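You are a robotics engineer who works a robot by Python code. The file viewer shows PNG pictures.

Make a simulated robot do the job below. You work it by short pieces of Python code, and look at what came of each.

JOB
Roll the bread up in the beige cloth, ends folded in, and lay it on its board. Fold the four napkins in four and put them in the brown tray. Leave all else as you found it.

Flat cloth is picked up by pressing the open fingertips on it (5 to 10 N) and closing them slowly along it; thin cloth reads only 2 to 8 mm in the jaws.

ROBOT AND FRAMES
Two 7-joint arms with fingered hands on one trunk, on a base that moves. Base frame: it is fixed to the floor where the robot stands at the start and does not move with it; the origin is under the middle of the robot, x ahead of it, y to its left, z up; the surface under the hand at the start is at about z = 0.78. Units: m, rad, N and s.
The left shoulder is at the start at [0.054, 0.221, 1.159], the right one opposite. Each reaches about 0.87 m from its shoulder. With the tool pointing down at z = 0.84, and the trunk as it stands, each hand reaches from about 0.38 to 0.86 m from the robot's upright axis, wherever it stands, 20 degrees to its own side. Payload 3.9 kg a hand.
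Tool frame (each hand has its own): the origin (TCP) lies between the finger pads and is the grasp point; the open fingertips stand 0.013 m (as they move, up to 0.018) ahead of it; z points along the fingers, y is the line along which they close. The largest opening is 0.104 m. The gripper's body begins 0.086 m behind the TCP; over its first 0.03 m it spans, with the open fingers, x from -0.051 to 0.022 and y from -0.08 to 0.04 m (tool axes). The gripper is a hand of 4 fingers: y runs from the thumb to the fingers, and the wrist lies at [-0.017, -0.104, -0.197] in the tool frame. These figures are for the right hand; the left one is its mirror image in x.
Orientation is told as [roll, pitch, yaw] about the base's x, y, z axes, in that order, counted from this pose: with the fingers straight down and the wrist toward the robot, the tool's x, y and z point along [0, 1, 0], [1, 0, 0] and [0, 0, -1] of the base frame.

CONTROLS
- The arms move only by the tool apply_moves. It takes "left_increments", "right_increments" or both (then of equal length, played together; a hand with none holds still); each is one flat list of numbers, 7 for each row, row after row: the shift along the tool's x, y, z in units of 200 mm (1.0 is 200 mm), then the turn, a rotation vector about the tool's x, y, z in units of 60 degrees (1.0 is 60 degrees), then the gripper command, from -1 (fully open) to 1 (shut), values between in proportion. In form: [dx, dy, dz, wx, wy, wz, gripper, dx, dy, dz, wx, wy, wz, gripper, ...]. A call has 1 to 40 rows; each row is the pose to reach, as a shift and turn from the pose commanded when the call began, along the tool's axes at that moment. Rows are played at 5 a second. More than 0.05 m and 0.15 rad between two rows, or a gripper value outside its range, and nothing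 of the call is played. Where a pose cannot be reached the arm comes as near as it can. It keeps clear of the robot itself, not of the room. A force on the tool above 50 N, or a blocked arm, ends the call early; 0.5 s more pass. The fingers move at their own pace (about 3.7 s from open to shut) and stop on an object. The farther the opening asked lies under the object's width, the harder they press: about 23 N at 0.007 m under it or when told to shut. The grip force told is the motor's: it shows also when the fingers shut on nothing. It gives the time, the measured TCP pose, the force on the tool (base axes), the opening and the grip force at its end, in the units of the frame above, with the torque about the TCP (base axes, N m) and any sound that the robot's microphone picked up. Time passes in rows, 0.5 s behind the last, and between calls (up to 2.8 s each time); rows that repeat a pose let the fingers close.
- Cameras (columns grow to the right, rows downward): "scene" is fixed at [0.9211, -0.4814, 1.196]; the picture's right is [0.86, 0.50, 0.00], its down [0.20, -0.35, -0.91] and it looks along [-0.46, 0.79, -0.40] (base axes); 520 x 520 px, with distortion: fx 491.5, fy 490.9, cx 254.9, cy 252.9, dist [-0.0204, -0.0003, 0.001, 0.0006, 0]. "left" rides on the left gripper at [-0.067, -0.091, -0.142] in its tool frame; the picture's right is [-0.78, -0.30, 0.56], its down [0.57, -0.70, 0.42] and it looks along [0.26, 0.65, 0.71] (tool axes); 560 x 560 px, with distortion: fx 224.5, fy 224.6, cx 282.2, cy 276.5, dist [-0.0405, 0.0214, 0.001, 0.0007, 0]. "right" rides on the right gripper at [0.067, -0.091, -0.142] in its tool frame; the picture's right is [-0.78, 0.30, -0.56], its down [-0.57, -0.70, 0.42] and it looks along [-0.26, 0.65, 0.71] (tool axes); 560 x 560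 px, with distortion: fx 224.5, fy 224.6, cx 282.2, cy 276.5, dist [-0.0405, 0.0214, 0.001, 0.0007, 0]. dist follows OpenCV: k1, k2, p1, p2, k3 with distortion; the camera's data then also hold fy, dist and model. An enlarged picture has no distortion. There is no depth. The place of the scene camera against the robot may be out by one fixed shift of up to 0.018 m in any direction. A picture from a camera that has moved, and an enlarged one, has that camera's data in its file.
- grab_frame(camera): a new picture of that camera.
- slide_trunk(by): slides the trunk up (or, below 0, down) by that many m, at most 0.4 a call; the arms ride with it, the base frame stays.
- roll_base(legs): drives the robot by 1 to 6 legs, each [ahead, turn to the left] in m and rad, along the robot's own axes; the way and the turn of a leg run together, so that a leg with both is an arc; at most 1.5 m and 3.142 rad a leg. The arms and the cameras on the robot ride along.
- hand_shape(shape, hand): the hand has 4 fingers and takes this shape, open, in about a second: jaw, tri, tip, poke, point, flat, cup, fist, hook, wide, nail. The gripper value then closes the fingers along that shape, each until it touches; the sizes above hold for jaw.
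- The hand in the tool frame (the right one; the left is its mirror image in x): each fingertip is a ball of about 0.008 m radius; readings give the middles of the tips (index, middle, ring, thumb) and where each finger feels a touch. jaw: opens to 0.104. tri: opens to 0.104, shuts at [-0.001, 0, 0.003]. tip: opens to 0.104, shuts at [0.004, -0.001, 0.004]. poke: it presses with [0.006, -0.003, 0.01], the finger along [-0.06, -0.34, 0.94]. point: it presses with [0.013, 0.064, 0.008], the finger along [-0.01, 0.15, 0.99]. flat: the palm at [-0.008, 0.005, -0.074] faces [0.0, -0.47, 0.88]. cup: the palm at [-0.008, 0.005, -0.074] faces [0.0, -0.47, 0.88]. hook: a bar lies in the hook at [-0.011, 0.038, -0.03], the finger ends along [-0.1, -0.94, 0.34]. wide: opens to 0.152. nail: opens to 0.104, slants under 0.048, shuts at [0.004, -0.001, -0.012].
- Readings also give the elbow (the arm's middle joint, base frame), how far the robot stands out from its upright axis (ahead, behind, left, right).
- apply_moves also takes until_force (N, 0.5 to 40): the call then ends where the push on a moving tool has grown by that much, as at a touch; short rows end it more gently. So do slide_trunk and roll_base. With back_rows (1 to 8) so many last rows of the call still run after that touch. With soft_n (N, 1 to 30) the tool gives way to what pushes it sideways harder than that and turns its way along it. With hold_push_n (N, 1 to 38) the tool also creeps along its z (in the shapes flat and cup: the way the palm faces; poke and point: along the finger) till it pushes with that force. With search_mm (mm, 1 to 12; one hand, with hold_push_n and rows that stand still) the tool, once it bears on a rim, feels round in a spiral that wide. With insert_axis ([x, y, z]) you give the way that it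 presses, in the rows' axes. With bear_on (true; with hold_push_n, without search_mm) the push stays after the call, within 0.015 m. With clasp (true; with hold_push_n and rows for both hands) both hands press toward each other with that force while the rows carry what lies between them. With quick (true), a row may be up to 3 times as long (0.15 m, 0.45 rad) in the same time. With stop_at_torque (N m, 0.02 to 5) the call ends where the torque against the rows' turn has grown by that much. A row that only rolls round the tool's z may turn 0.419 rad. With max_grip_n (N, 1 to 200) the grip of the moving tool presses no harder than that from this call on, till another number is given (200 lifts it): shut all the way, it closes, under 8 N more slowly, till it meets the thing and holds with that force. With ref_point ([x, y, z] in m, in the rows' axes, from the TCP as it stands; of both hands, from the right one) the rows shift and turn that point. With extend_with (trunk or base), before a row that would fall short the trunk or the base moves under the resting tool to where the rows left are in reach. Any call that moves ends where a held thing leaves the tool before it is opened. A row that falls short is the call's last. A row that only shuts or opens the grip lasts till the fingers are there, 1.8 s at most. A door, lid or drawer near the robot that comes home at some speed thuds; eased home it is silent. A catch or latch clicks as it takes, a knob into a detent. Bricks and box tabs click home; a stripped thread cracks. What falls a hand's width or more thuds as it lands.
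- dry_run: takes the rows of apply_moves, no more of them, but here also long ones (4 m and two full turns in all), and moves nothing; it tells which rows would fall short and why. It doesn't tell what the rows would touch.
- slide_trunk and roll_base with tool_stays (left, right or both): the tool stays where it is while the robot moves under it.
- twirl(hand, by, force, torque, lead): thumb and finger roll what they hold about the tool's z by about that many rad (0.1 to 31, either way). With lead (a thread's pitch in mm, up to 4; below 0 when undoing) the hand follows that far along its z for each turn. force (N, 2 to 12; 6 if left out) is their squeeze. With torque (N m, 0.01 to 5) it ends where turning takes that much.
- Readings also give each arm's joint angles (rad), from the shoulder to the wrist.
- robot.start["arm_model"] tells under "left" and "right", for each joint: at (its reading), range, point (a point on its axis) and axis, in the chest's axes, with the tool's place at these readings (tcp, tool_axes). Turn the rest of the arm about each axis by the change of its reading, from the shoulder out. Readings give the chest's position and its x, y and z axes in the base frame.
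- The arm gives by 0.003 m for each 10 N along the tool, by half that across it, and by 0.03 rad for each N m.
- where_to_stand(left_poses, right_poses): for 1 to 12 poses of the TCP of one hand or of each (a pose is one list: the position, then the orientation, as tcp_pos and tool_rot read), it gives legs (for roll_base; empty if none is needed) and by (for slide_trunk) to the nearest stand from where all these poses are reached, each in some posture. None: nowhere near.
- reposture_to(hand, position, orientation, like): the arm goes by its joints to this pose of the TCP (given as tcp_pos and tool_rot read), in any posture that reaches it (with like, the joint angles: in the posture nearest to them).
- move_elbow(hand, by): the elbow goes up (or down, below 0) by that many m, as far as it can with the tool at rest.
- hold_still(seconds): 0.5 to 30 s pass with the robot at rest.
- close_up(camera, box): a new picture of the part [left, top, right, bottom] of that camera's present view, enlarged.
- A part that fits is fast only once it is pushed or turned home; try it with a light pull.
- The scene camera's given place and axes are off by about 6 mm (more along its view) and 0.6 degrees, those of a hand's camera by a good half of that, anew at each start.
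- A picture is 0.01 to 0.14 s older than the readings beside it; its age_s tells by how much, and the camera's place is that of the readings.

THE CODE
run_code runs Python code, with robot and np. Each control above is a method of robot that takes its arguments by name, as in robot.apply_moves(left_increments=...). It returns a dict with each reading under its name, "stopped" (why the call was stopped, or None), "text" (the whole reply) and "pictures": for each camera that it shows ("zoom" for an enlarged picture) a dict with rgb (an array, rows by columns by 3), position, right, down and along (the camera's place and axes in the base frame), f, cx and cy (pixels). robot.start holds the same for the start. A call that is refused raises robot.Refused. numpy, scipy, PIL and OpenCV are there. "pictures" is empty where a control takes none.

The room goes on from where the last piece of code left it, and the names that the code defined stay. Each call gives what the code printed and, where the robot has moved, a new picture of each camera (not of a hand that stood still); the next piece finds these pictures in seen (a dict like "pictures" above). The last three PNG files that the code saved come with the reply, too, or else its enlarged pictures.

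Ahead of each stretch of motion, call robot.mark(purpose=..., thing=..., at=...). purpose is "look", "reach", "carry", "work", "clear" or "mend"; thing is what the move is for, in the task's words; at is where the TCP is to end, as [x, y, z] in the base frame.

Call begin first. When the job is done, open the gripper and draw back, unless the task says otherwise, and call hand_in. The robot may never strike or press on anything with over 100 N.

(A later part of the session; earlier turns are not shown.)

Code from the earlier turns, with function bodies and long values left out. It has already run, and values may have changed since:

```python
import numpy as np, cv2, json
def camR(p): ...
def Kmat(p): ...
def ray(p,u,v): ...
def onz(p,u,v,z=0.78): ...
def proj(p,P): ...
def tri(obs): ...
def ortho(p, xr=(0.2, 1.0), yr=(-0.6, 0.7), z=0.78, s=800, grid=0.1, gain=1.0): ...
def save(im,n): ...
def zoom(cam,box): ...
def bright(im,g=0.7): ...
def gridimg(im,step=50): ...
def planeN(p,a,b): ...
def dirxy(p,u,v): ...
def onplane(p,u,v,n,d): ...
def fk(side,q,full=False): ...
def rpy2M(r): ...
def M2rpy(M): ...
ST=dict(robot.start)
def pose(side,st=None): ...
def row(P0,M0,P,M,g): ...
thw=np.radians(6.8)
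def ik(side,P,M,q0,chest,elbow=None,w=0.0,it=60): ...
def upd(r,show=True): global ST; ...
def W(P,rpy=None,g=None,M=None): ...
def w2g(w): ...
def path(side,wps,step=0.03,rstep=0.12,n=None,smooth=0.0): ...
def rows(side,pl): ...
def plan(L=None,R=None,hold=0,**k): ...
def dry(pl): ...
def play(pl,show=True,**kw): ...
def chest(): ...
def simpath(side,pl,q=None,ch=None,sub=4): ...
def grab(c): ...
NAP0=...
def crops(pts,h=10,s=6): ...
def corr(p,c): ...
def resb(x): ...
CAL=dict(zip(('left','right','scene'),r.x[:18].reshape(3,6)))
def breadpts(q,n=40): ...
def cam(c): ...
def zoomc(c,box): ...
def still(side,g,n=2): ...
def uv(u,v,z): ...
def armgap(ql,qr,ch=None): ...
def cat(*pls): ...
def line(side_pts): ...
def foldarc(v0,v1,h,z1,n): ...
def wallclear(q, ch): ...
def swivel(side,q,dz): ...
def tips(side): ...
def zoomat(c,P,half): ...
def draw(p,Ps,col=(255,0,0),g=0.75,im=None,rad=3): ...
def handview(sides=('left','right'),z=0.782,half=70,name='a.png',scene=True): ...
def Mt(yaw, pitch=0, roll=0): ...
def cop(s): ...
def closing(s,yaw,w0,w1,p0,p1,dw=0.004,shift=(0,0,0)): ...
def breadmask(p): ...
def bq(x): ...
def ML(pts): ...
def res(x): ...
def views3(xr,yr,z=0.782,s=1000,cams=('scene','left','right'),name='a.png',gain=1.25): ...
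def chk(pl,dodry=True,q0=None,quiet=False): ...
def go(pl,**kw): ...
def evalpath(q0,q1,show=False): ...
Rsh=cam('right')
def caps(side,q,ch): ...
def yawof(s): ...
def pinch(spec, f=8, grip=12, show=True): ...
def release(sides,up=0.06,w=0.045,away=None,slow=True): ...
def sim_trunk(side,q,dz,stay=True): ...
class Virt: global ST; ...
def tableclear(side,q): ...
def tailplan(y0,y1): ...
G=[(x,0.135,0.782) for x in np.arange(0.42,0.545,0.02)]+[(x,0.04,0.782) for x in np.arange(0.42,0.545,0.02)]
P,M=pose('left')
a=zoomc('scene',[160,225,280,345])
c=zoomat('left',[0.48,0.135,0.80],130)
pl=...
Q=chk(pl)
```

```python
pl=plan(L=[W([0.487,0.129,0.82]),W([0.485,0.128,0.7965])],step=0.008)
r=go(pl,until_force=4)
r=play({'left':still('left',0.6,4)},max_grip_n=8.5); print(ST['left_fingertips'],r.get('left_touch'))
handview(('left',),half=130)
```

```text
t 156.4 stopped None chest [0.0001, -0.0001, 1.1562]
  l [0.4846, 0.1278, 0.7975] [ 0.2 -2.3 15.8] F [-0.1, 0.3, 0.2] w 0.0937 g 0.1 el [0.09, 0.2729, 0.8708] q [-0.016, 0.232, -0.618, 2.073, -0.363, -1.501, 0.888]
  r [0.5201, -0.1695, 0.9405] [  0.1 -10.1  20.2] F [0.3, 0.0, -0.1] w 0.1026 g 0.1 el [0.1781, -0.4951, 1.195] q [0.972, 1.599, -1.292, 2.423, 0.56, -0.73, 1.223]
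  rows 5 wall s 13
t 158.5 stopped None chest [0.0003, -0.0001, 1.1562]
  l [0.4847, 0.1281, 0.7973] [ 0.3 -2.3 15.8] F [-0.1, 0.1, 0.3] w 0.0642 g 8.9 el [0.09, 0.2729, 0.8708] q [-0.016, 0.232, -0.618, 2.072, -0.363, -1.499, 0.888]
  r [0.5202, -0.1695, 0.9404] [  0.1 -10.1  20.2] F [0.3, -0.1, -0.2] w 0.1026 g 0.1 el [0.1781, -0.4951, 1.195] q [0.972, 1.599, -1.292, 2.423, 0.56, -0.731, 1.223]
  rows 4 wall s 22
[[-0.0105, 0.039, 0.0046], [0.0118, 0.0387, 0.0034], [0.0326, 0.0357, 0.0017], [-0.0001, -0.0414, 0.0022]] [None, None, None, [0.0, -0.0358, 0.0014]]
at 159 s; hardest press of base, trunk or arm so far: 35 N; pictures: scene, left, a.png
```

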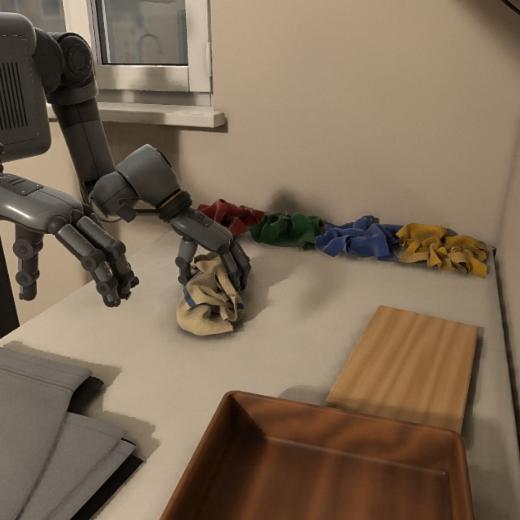

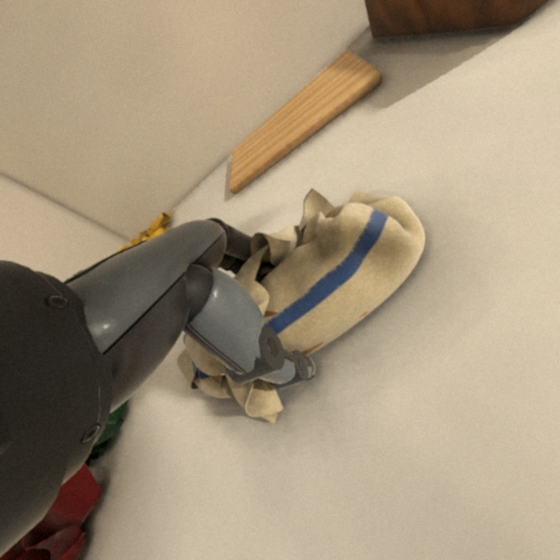

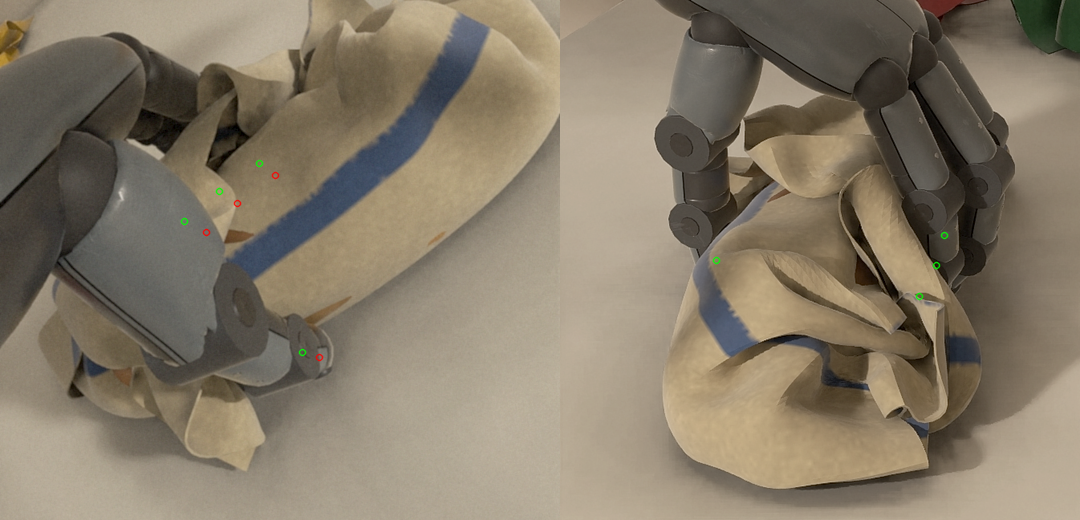

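```python
robot.mark(purpose='carry',thing='wrapped bread',at=[0.82,0.093,0.81])
pl=plan(L=[W([0.485,0.128,0.815]),W([0.50,0.126,0.838],M=Mt(15,-2.5)),W([0.56,0.12,0.845],M=Mt(13,-3))],step=0.009,smooth=2)
r=go(pl); print(ST['left_fingertips'],r.get('left_touch'))
handview(('left',),half=130)
```

```text
t 161.5 stopped None chest [0.0004, -0.0002, 1.1555]
  l [0.561, 0.1193, 0.8452] [-0.1 -3.2 12.8] F [-0.1, 0.3, -0.7] w 0.0641 g 8.4 el [0.1731, 0.2649, 0.8861] q [0.257, 0.216, -0.531, 1.936, -0.199, -1.555, 0.82]
  r [0.5203, -0.1696, 0.9404] [  0.1 -10.1  20.2] F [0.3, -0.3, 0.0] w 0.1026 g 0.1 el [0.1781, -0.4949, 1.194] q [0.974, 1.599, -1.29, 2.424, 0.564, -0.731, 1.222]
  rows 12 wall s 34
[[-0.0105, 0.039, 0.0046], [0.0118, 0.0387, 0.0034], [0.0326, 0.0357, 0.0017], [-0.0001, -0.0414, 0.0022]] [None, None, None, [-0.0007, -0.0349, 0.0016]]
at 161 s; hardest press of base, trunk or arm so far: 35 N; pictures: scene, left, a.png
```

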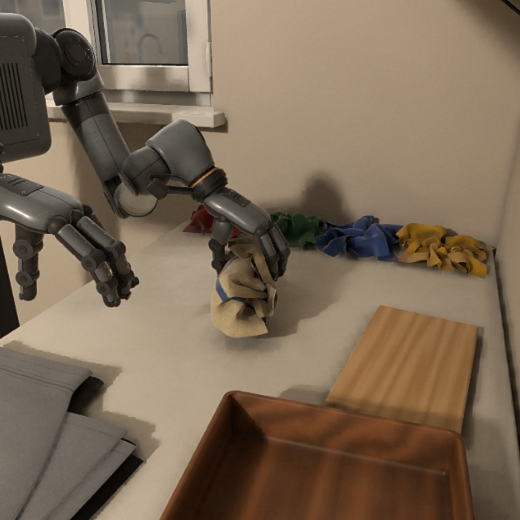

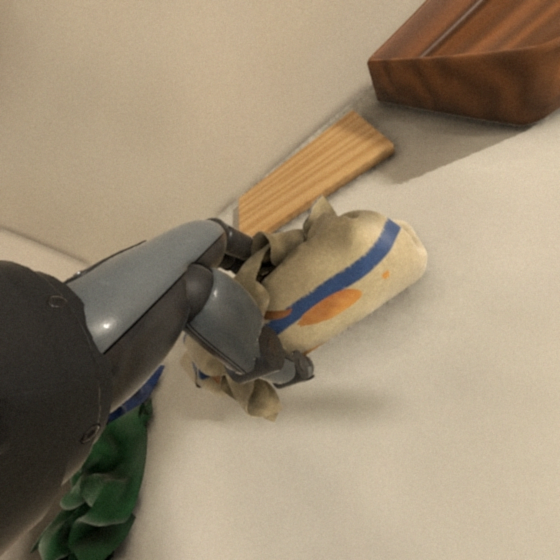

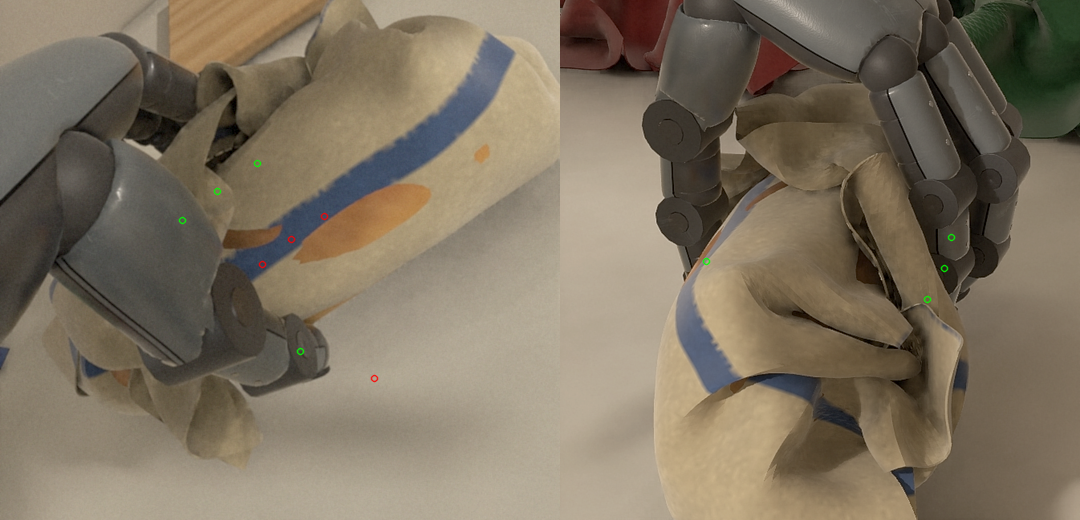

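```python
pl=plan(L=[W([0.68,0.108,0.858],M=Mt(8,-4)),W([0.80,0.096,0.855],M=Mt(4,-5)),W([0.818,0.094,0.85],M=Mt(3,-5))],step=0.016,smooth=2)
chk(pl); r=go(pl)
views3((0.68,0.95),(-0.07,0.27),z=0.83,s=1500,cams=('scene','left','right'))
```

```text
left err 0.0000 margin [1.45 0.49 2.05 0.47 2.64 0.47 2.19] elbow [0.355 0.174 1.059] q [ 1.15  0.09 -0.49  0.5   0.23 -0.87  0.63] wall,sill [0.181 0.143]
  gap (0.147, 8, 5) row 5 of 17
  dry: every row is in reach
t 165.4 stopped None chest [0.0004, 0.0003, 1.156]
  l [0.8177, 0.0946, 0.8485] [ 0.2 -4.8  3.1] F [0.1, 0.2, -0.7] w 0.0641 g 8.2 el [0.357, 0.181, 1.0601] q [1.155, 0.122, -0.607, 0.517, 0.321, -0.871, 0.672]
  r [0.5202, -0.169, 0.9405] [  0.1 -10.1  20.2] F [0.2, 0.1, 0.1] w 0.1026 g 0.0 el [0.1781, -0.4949, 1.194] q [0.972, 1.599, -1.29, 2.423, 0.562, -0.731, 1.223]
  rows 17 wall s 41
at 165 s; hardest press of base, trunk or arm so far: 35 N; pictures: scene, left, a.png
```

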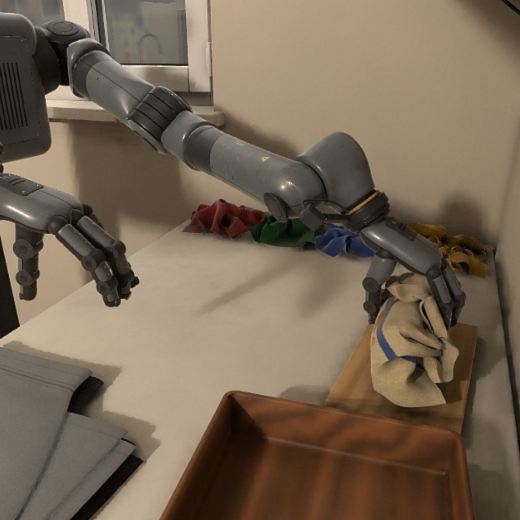

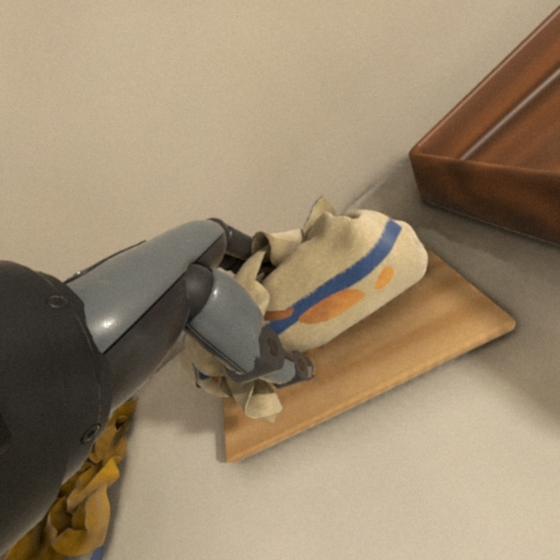

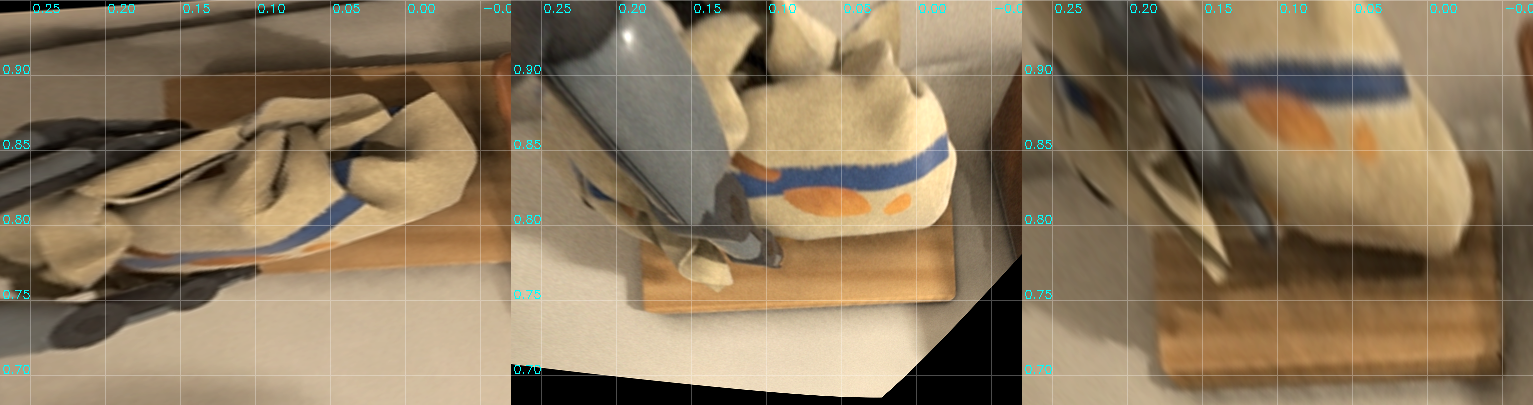

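```python
r=go(plan(L=[W([0.818,0.102,0.845],M=Mt(3,-5))],step=0.006))
r=upd(robot.slide_trunk(by=-0.033,until_force=3.5))
robot.mark(purpose='clear',thing='wrapped bread',at=[0.80,0.10,0.95])
P,M=pose('left')
r=play({'left':[(P+[0,0,0.001],M,-0.5),(P+[0,0,0.001],M,-1),(P+[0,0,0.001],M,-1)]})
handview(('left',),half=130)
```

```text
t 166.3 stopped None chest [0.0006, -0.0004, 1.1559]
  l [0.8185, 0.1016, 0.8456] [-0.2 -5.   3.2] F [0.1, 0.1, -0.6] w 0.0641 g 8.8 el [0.356, 0.1869, 1.0561] q [1.136, 0.138, -0.599, 0.539, 0.321, -0.866, 0.665]
  r [0.5204, -0.1696, 0.9403] [  0.1 -10.1  20.2] F [0.3, -0.1, -0.1] w 0.1026 g 0.0 el [0.1781, -0.4949, 1.194] q [0.972, 1.599, -1.29, 2.423, 0.562, -0.731, 1.223]
  rows 2 wall s 8
t 169.0 stopped None chest [0.0003, -0.0002, 1.1237]
  l [0.818, 0.1016, 0.8128] [-0.3 -5.   3.2] F [-0.1, 0.4, 0.4] w 0.0638 g 8.7 el [0.356, 0.188, 1.0241] q [1.136, 0.14, -0.611, 0.541, 0.33, -0.862, 0.67]
  r [0.5205, -0.1695, 0.907] [  0.1 -10.1  20.2] F [0.2, -0.1, 0.0] w 0.1026 g 0.1 el [0.1789, -0.4941, 1.1641] q [0.995, 1.6, -1.318, 2.421, 0.553, -0.724, 1.232]
t 174.6 stopped None chest [0.0003, -0.0002, 1.1237]
  l [0.8179, 0.1022, 0.8133] [-0.2 -5.   3.2] F [0.2, 0.4, 0.5] w 0.0964 g 0.0 el [0.3549, 0.189, 1.023] q [1.133, 0.143, -0.609, 0.552, 0.328, -0.867, 0.67]
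  r [0.5205, -0.1696, 0.9069] [  0.1 -10.1  20.2] F [0.2, -0.1, 0.0] w 0.1026 g 0.1 el [0.1789, -0.4941, 1.1641] q [0.993, 1.6, -1.318, 2.421, 0.553, -0.724, 1.234]
  rows 3 wall s 43
at 176 s; hardest press of base, trunk or arm so far: 35 N; pictures: scene, right, left, a.png
```

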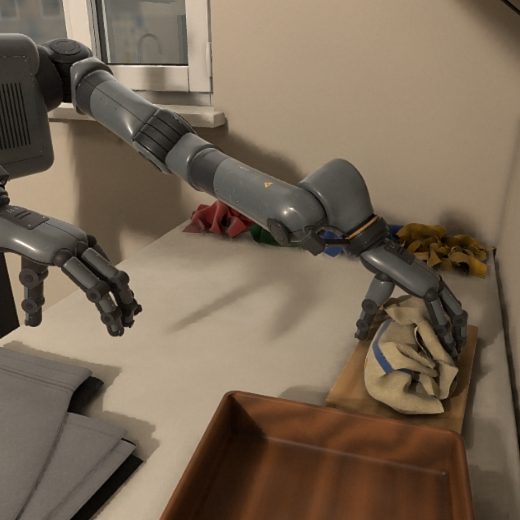

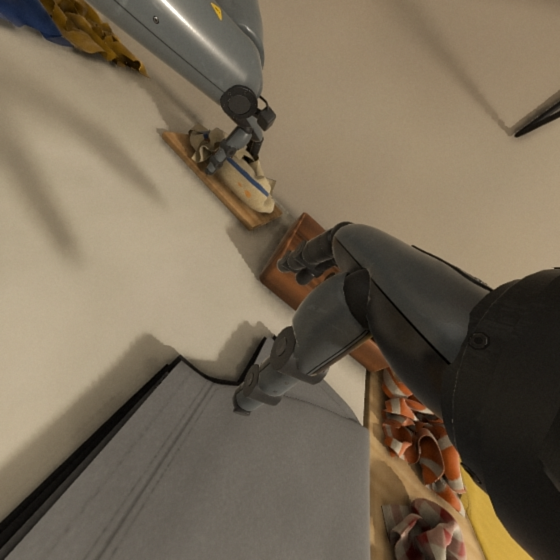

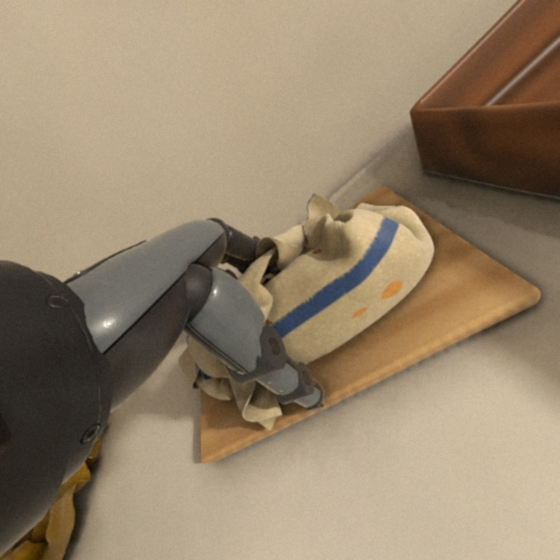

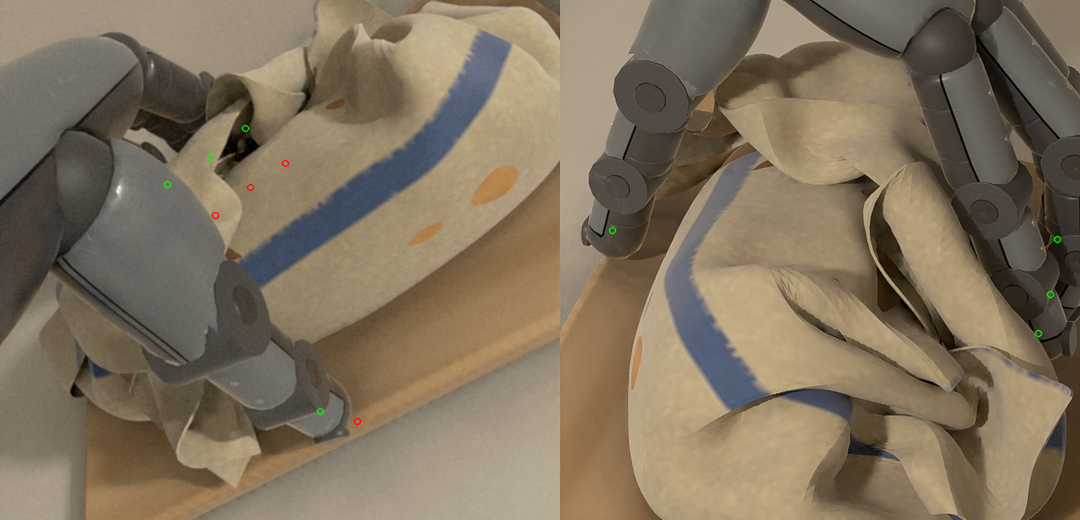

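```python
r=upd(robot.slide_trunk(by=0.215))
a=zoomc('scene',[340,275,490,425]); c=zoomat('left',[0.83,0.10,0.81],85); d=zoomat('right',[0.83,0.10,0.81],60)
save(np.hstack([bright(a['rgb']),bright(c['rgb'])[:520],bright(d['rgb'])[:520]]),'a.png')
```

```text
t 181.0 stopped None chest [0.0008, -0.0003, 1.3376]
  l [0.8177, 0.1016, 1.0277] [-0.2 -5.   3.2] F [0.2, 0.4, 0.2] w 0.0964 g 0.1 el [0.3549, 0.189, 1.2363] q [1.131, 0.141, -0.6, 0.555, 0.319, -0.873, 0.668]
  r [0.5211, -0.1698, 1.1214] [  0.1 -10.   20.2] F [0.1, -0.1, -0.1] w 0.1026 g 0.1 el [0.179, -0.4939, 1.3781] q [0.998, 1.602, -1.319, 2.423, 0.557, -0.724, 1.232]
at 182 s; hardest press of base, trunk or arm so far: 35 N; pictures: scene, right, left, a.png
```

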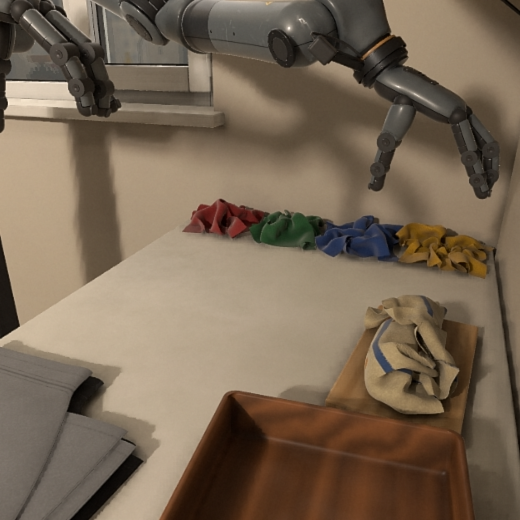

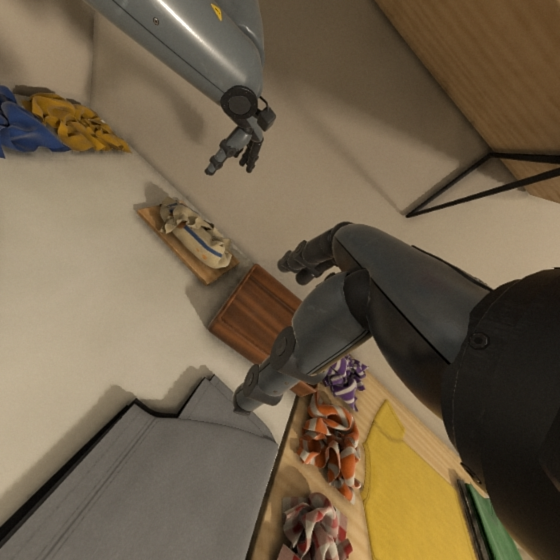

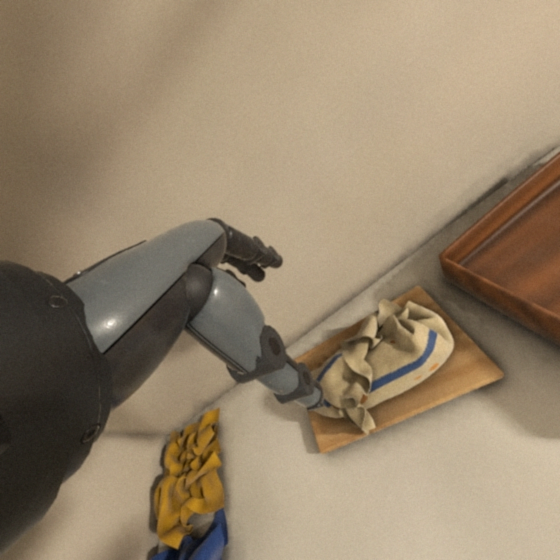

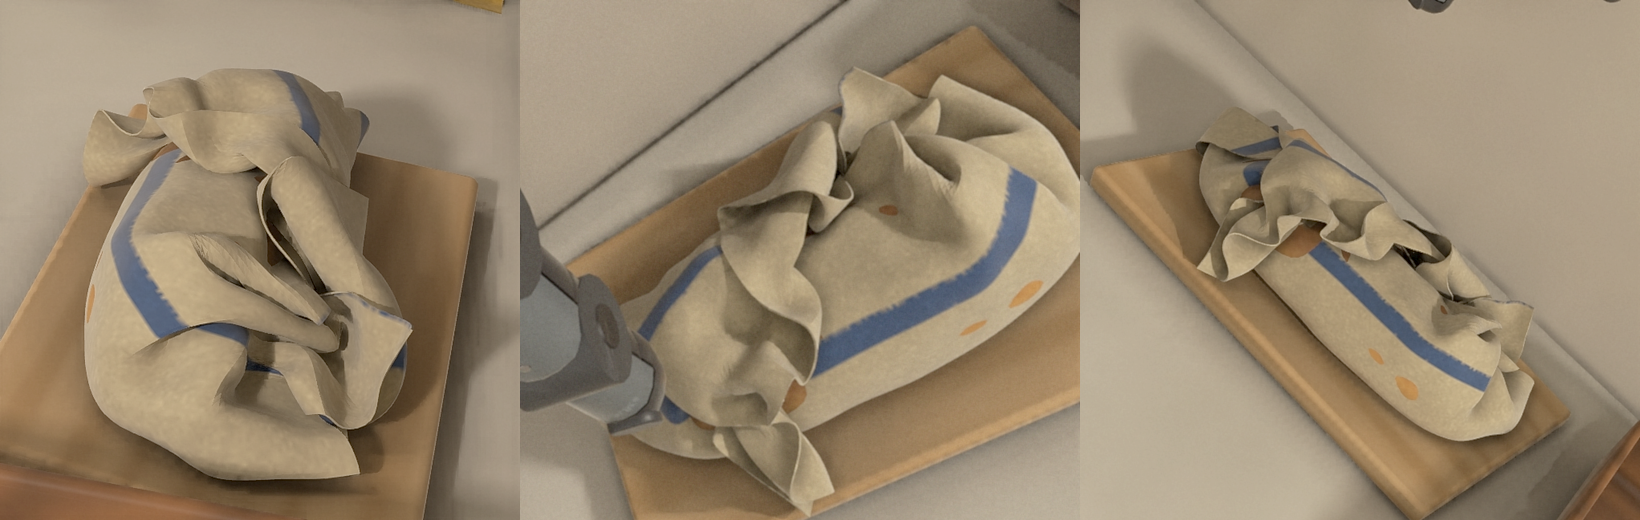

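```python
UW=np.array([np.cos(thw),np.sin(thw),0]); rc2=cam('right'); lc2=cam('left'); sc2=cam('scene')
print('bracket1 low',onplane(Rsh,318,168,UW,0.957),'top',onplane(Rsh,349,131,UW,0.957))
b2=onplane(rc2,492,153,UW,0.957); print('bracket2 low',onplane(rc2,407,216,UW,0.957),'top',b2)
print('shelf front-left',onz(Rsh,294,35,b2[2]),onz(Rsh,555,100,b2[2]))
zt=zoomc('right',[180,230,340,390]); save(bright(zt['rgb']),'a.png')
zy=zoomc('left',[130,390,300,560]); save(bright(zy['rgb']),'b.png')
print('tray far-left top',tri([(lc2,441,254),(rc2,254,264),(sc2,464,433)]))
print('tray near-left top',tri([(rc2,209,324),(sc2,228,391)]))
```

```text
bracket1 low [0.9031 0.5091 1.2155] top [0.9038 0.5026 1.38  ]
bracket2 low [ 0.9915 -0.2324  1.2018] top [ 0.9917 -0.2337  1.3738]
shelf front-left [0.576  0.5463 1.3738] [ 0.6652 -0.027   1.3738]
tray far-left top (array([ 0.9104, -0.067 ,  0.8375]), [array([-4.1,  3.3]), array([2.4, 0.5]), array([-3.7, -0.1])])
tray near-left top (array([ 0.6738, -0.1143,  0.8232]), [array([ 0.1, -1.5]), array([-2.4,  1.6])])
at 185 s; hardest press of base, trunk or arm so far: 35 N; pictures: a.png, b.png
```

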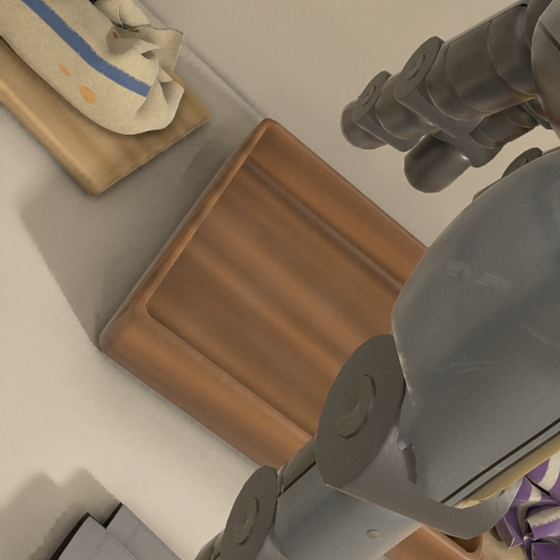

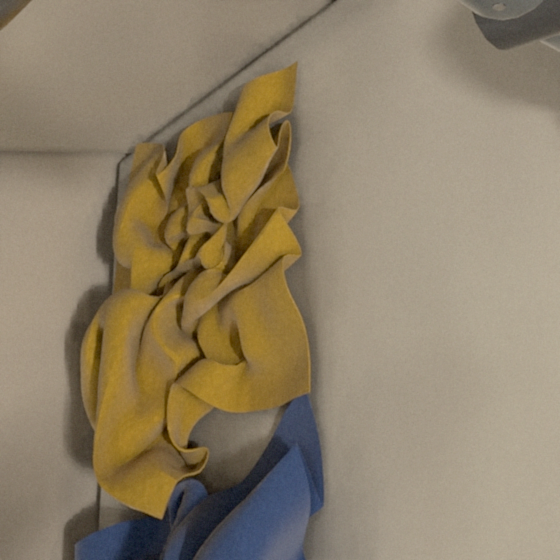

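```python
NB=corr(NAP0['blue'],CAL['left']); NG=corr(NAP0['green'],CAL['left']); NR=corr(NAP0['red'],CAL['left'])
sb=zoomc('scene',[308,195,408,295]); rb=zoomc('right',[0,70,110,180])
save(np.hstack([gridimg(bright(sb['rgb'],0.6)),gridimg(bright(NB['rgb'],0.6))[:520],gridimg(bright(rb['rgb'],0.6))[:520]]),'a.png')
print('tray near-right',onz(zt,485,538,0.828),'near-left',onz(zt,100,346,0.828),'far-left',onz(zt,268,118,0.828))
```

```text
tray near-right [ 0.7866 -0.4101  0.828 ] near-left [ 0.6581 -0.1244  0.828 ] far-left [ 0.9242 -0.0624  0.828 ]
at 187 s; hardest press of base, trunk or arm so far: 35 N; pictures: a.png
```

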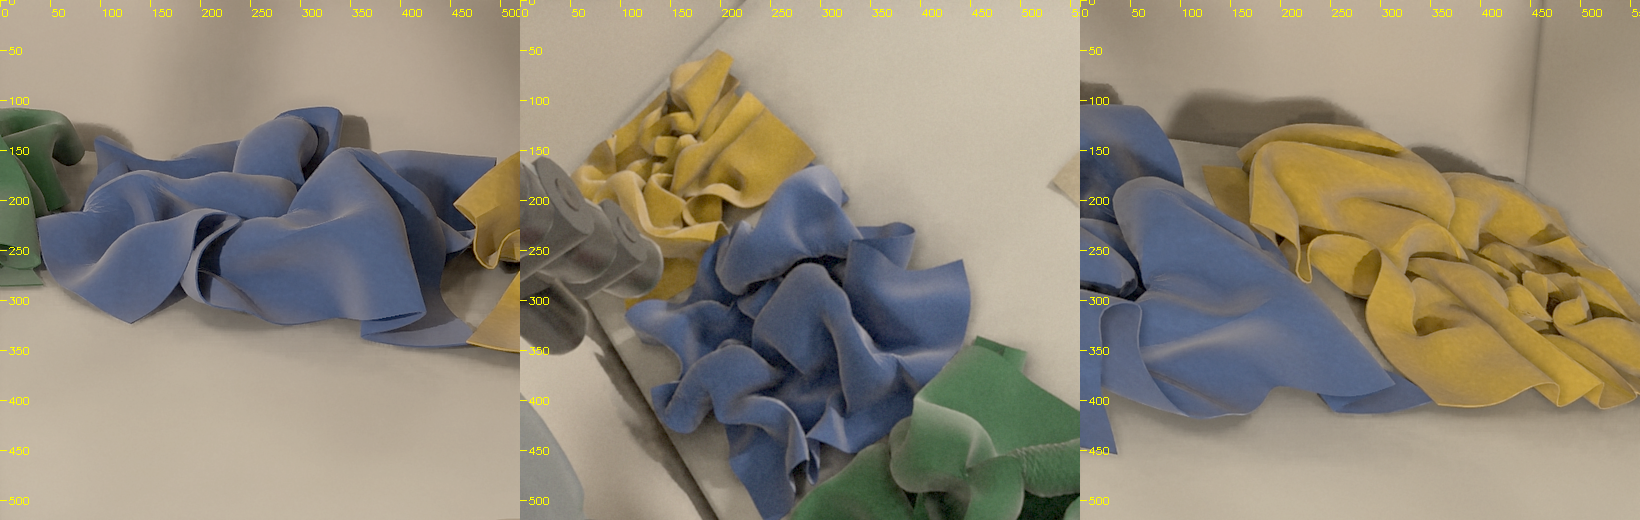

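```python
print('corner',tri([(sb,133,323),(NB,443,260),(rb,37,454)]))
print('edge a',tri([(sb,41,262),(NB,440,345)]), 'edge b',tri([(sb,190,262),(NB,390,267)]))
print('fold pt',tri([(sb,426,313),(rb,314,384)]), 'yellow NR',tri([(sb,467,343),(rb,356,403),(zy,309,394)]))
print('yellow FR',tri([(zy,297,63),(sc2,485.3,278)]))
save(ortho(NB,xr=(0.48,0.80),yr=(0.34,0.64),z=0.80,s=1800,grid=0.05,gain=1.7),'a.png')
```

```text
corner (array([0.6013, 0.3962, 0.7795]), [array([-1.3, -3.8]), array([-6.1, -3. ]), array([-2.7, 10.1])])
edge a (array([0.5514, 0.4212, 0.7847]), [array([-0.2,  0.1]), array([-0.2, -0.1])]) edge b (array([0.6097, 0.4216, 0.7933]), [array([-12.3,   7.2]), array([-9.5, -4.5])])
fold pt (array([0.7081, 0.4302, 0.7953]), [array([ 4.8, -7. ]), array([-1.3,  6.9])]) yellow NR (array([0.725 , 0.4288, 0.7866]), [array([ 4.3, -5.8]), array([1.1, 9.2]), array([-3. ,  2.1])])
yellow FR (array([0.8835, 0.4378, 0.7819]), [array([0.3, 0.3]), array([ 0.2, -0.1])])
at 187 s; hardest press of base, trunk or arm so far: 35 N; pictures: a.png
```

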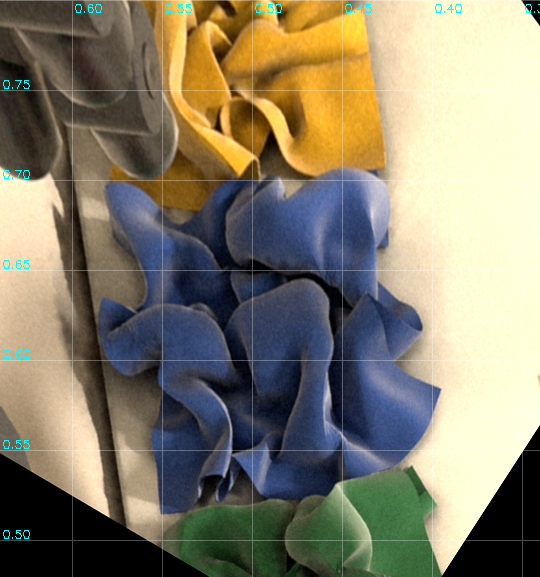

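```python
robot.mark(purpose='reach',thing='blue napkin',at=[0.597,0.414,0.795])
pl=plan(L=[W([0.70,0.26,0.95],M=Mt(10,-4),g=0.0),W([0.60,0.40,0.87],M=Mt(18,-1.5),g=0.8),W([0.597,0.413,0.835],g=0.8)],step=0.028,smooth=3)
Q=chk(pl)
sl={'left':pl['left']+path('left',[W([0.597,0.413,0.795],M=Mt(18,-1.5))],n=1)+[(np.array([0.597-0.008*k,0.413-0.036*k,0.795]),Mt(18-2*k,-1.5),1) for k in range(1,11)]}
Q=chk(sl)
```

```text
left err 0.0000 margin [1.32 0.61 1.99 0.73 2.6  0.96 2.29] elbow [0.147 0.377 1.103] q [ 0.16  0.6  -0.32  1.33  0.22 -0.78  0.69] wall,sill [0.063 0.033]
  gap (0.203, 9, 5) row 1 of 16
  dry: every row is in reach
  left err 0.0000 margin [1.2  0.54 1.86 0.73 2.5  0.96 2.11] elbow [0.114 0.244 1.051] q [ 0.07  0.14 -0.71  1.43 -0.36 -0.89  0.89] wall,sill [0.063 0.033]
  gap (0.203, 9, 5) row 1 of 27
  dry: every row is in reach
at 188 s; hardest press of base, trunk or arm so far: 35 N; pictures: scene
```

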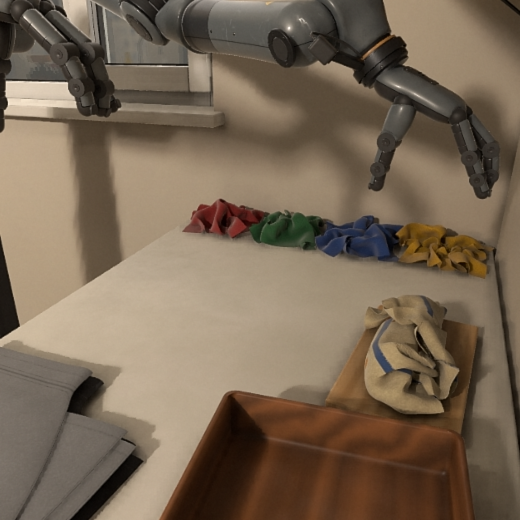

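```python
pl=plan(L=[W([0.70,0.26,0.95],M=Mt(14,-4),g=0.0),W([0.60,0.395,0.875],M=Mt(26,-1.5),g=0.8),W([0.597,0.411,0.84],g=0.8)],step=0.028,smooth=3)
Q=chk(pl); r=go(pl,max_grip_n=15); print(wallclear(np.array(ST['left_joint angles']),chest())); handview(('left',),half=100)
```

```text
left err 0.0000 margin [1.32 0.61 1.99 0.72 2.6  0.94 2.13] elbow [0.149 0.368 1.098] q [ 0.17  0.57 -0.31  1.34  0.1  -0.86  0.87] wall,sill [0.072 0.037]
  gap (0.202, 9, 5) row 1 of 16
  dry: every row is in reach
t 193.7 stopped None chest [0.0001, -0.0003, 1.3374]
  l [0.598, 0.4122, 0.8405] [-0.1 -1.6 25.9] F [0.1, 0.4, 0.4] w 0.0101 g 0.0 el [0.15, 0.37, 1.0988] q [0.171, 0.578, -0.318, 1.335, 0.11, -0.857, 0.869]
  r [0.5206, -0.17, 1.1224] [  0.1 -10.1  20.2] F [0.1, -0.1, -0.1] w 0.1026 g 0.0 el [0.179, -0.494, 1.3789] q [1.0, 1.604, -1.319, 2.423, 0.56, -0.724, 1.23]
  rows 16 wall s 4
(0.07, 0.037)
at 194 s; hardest press of base, trunk or arm so far: 35 N; pictures: scene, left, a.png
```

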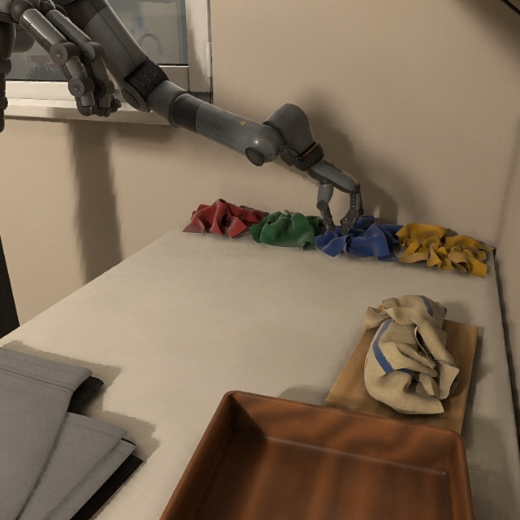

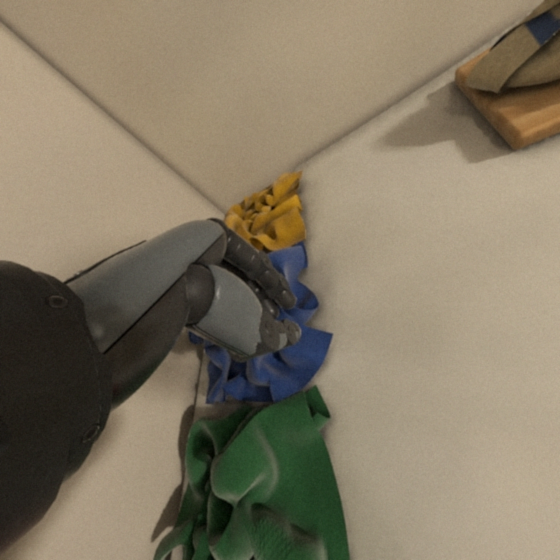

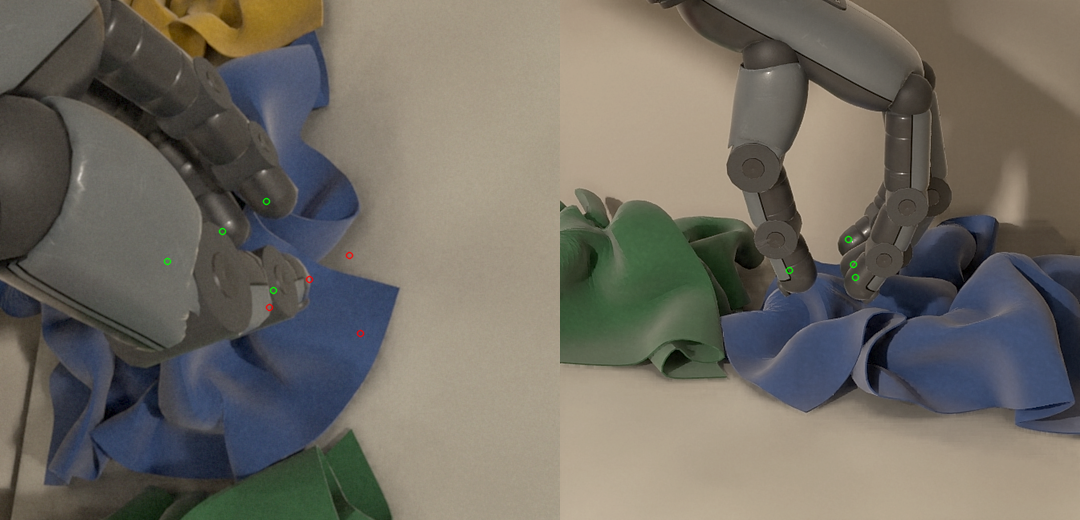

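```python
M_=Mt(24,-1.5)
r=play(plan(L=[W([0.589,0.415,0.815],M=M_),W([0.588,0.415,0.7965])],step=0.012))
robot.mark(purpose='carry',thing='blue napkin',at=[0.54,0.20,0.793])
P,M=pose('left')
pl={'left':[(P,M_,0.8)]*4+path('left',[W([0.585,0.385,P[2]],M=M_),W([0.55,0.22,P[2]],M=Mt(15,-1.5))],step=0.014,smooth=1)}
r=go(pl,hold_push_n=4); handview(('left',),half=160)
```

```text
t 194.9 stopped None chest [0.0004, -0.0001, 1.3374]
  l [0.5882, 0.4145, 0.7965] [-0.1 -1.5 24. ] F [0.1, 0.4, 0.5] w 0.0103 g 0.1 el [0.149, 0.3611, 1.0931] q [0.169, 0.543, -0.34, 1.208, 0.082, -0.719, 0.859]
  r [0.5208, -0.1699, 1.1223] [  0.1 -10.1  20.2] F [0.1, -0.1, 0.0] w 0.1026 g 0.1 el [0.179, -0.494, 1.3789] q [1.0, 1.604, -1.319, 2.423, 0.56, -0.724, 1.23]
  rows 4 wall s 4
t 199.1 stopped None chest [-0.0004, -0.0004, 1.3374]
  l [0.5497, 0.2201, 0.7932] [ 0.1 -1.5 14.8] F [0.4, 1.7, 3.7] w 0.0106 g 0.1 el [0.113, 0.2962, 1.059] q [0.052, 0.305, -0.49, 1.438, -0.25, -0.881, 0.958]
  r [0.5197, -0.1701, 1.1226] [  0.1 -10.1  20.2] F [0.1, -0.1, -0.1] w 0.1026 g 0.0 el [0.1779, -0.4949, 1.3791] q [1.0, 1.604, -1.319, 2.424, 0.56, -0.724, 1.23]
  rows 19 wall s 22
at 199 s; hardest press of base, trunk or arm so far: 35 N; pictures: scene, left, a.png
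```

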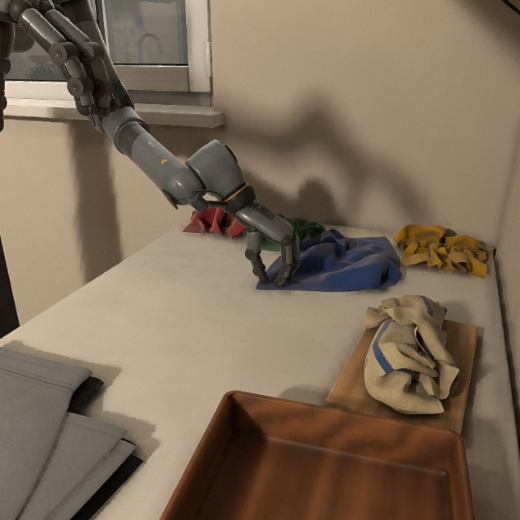

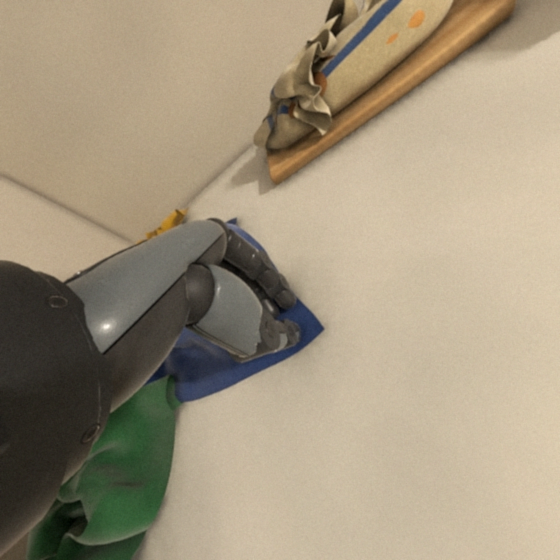

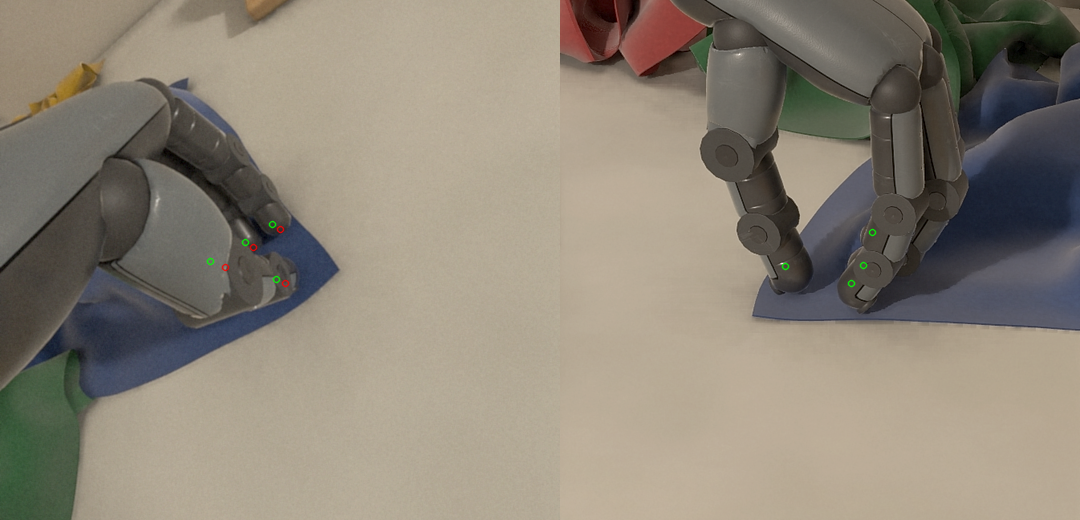

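```python
im1=ortho(cam('scene'),xr=(0.3,0.85),yr=(-0.1,0.62),z=0.783,s=1000,grid=0.05,gain=1.4)
P,M=pose('left')
pl={'left':path('left',[W([0.50,0.02,P[2]],M=Mt(5,-1.5))],step=0.016)}
r=go(pl,hold_push_n=4)
save(np.hstack([im1,ortho(cam('scene'),xr=(0.3,0.85),yr=(-0.1,0.62),z=0.783,s=1000,grid=0.05,gain=1.4)]),'a.png')
save(bright(zoomc('scene',[150,190,420,380])['rgb'],0.6),'b.png')
```

```text
t 202.2 stopped None chest [-0.0003, -0.0004, 1.3374]
  l [0.5002, 0.0196, 0.7931] [ 0.  -1.4  5. ] F [0.9, 0.6, 4.1] w 0.007 g 0.6 el [0.1051, 0.211, 1.0491] q [0.042, 0.028, -0.726, 1.363, -0.536, -0.965, 1.054]
  r [0.5198, -0.17, 1.1226] [  0.1 -10.1  20.2] F [0.2, -0.1, -0.2] w 0.1026 g 0.1 el [0.178, -0.4941, 1.379] q [0.998, 1.604, -1.319, 2.424, 0.559, -0.724, 1.23]
  rows 13 wall s 15
at 202 s; hardest press of base, trunk or arm so far: 35 N; pictures: scene, left, a.png, b.png
```

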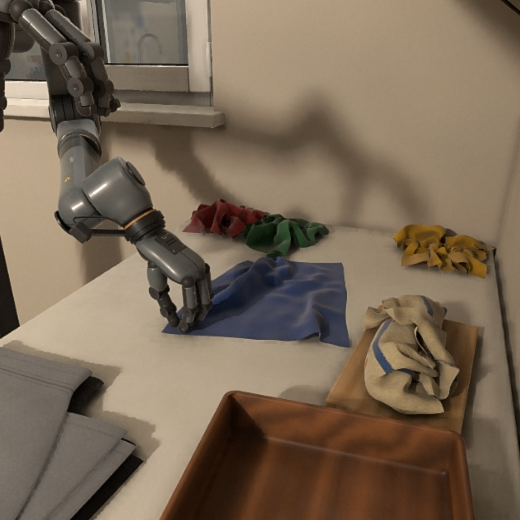

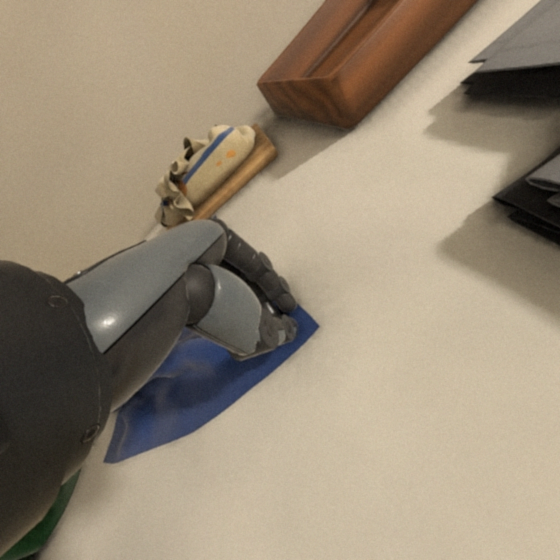

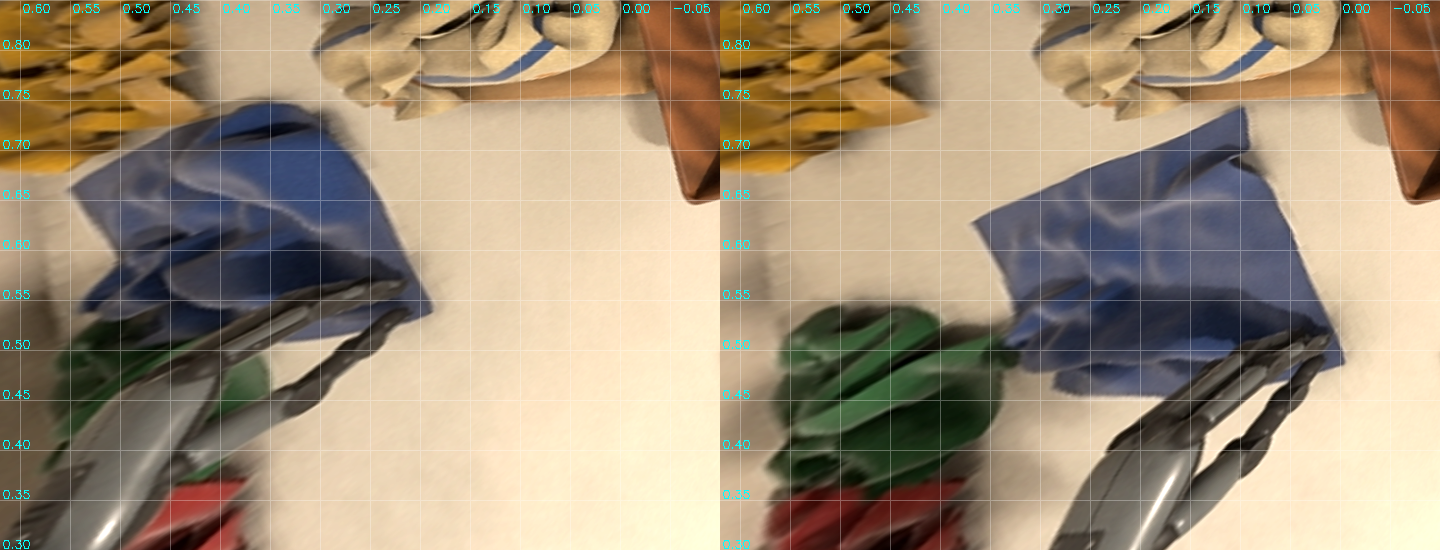

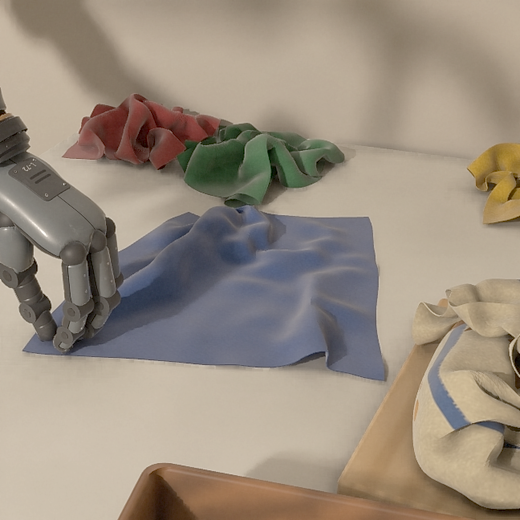

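```python
p=cam('left'); print('NL',onz(p,105,462,0.783),'NR',onz(p,319,327,0.782))
robot.mark(purpose='reach',thing='blue napkin, near corners',at=[0.478,0.27,0.793])
gc=0.8
pl=plan(L=[W([0.498,0.03,0.83],M=Mt(4,-1.5)),W([0.48,0.22,0.86],M=Mt(-5,-1.5)),W([0.476,0.268,0.825],M=Mt(-8,-1.5))],
        R=[W([0.51,-0.10,0.95],M=Mt(17,-4),g=0.3),W([0.50,0.0,0.86],M=Mt(15,-1.5),g=gc),W([0.50,0.019,0.825],M=Mt(15,-1.5))],step=0.028,smooth=2)
Q=chk(pl); r=go(pl); handview(half=110)
```

```text
NL [0.4579 0.283  0.783 ] NR [ 0.4838 -0.0043  0.782 ]
  left err 0.0000 margin [0.96 0.45 1.85 0.61 2.36 0.97 2.01] elbow [0.04  0.382 1.096] q [-0.19  0.63 -0.45  1.82  0.18 -0.74  0.47] wall,sill [0.045 0.015]
  right err 0.0000 margin [1.89 0.94 1.   0.12 2.39 1.03 1.46] elbow [ 0.278 -0.324  1.152] q [ 0.74  0.54 -1.57  1.58  0.04 -0.94  1.55] 
  gap (0.106, 8, 8) row 10 of 13
  dry: every row is in reach
  left err 0.0000 margin [0.96 0.45 1.85 0.61 2.36 0.97 2.01] elbow [0.04  0.382 1.096] q [-0.19  0.63 -0.45  1.82  0.18 -0.74  0.47] wall,sill [0.045 0.015]
  right err 0.0000 margin [1.89 0.94 1.   0.12 2.39 1.03 1.46] elbow [ 0.278 -0.324  1.152] q [ 0.74  0.54 -1.57  1.58  0.04 -0.94  1.55] 
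  gap (0.106, 8, 8) row 10 of 13
  dry: every row is in reach
Traceback (most recent call last):
  File "code107", line 7, in <module>
    Q=chk(pl); r=go(pl); handview(half=110)
                 ~~^^^^
  File "code50", line 21, in go
    if not Q['ok']: raise RuntimeError('check failed; not moved')
                    ^^^^^^^^^^^^^^^^^^^^^^^^^^^^^^^^^^^^^^^^^^^^^
RuntimeError: check failed; not moved
at 202 s; hardest press of base, trunk or arm so far: 35 N; pictures: scene
```

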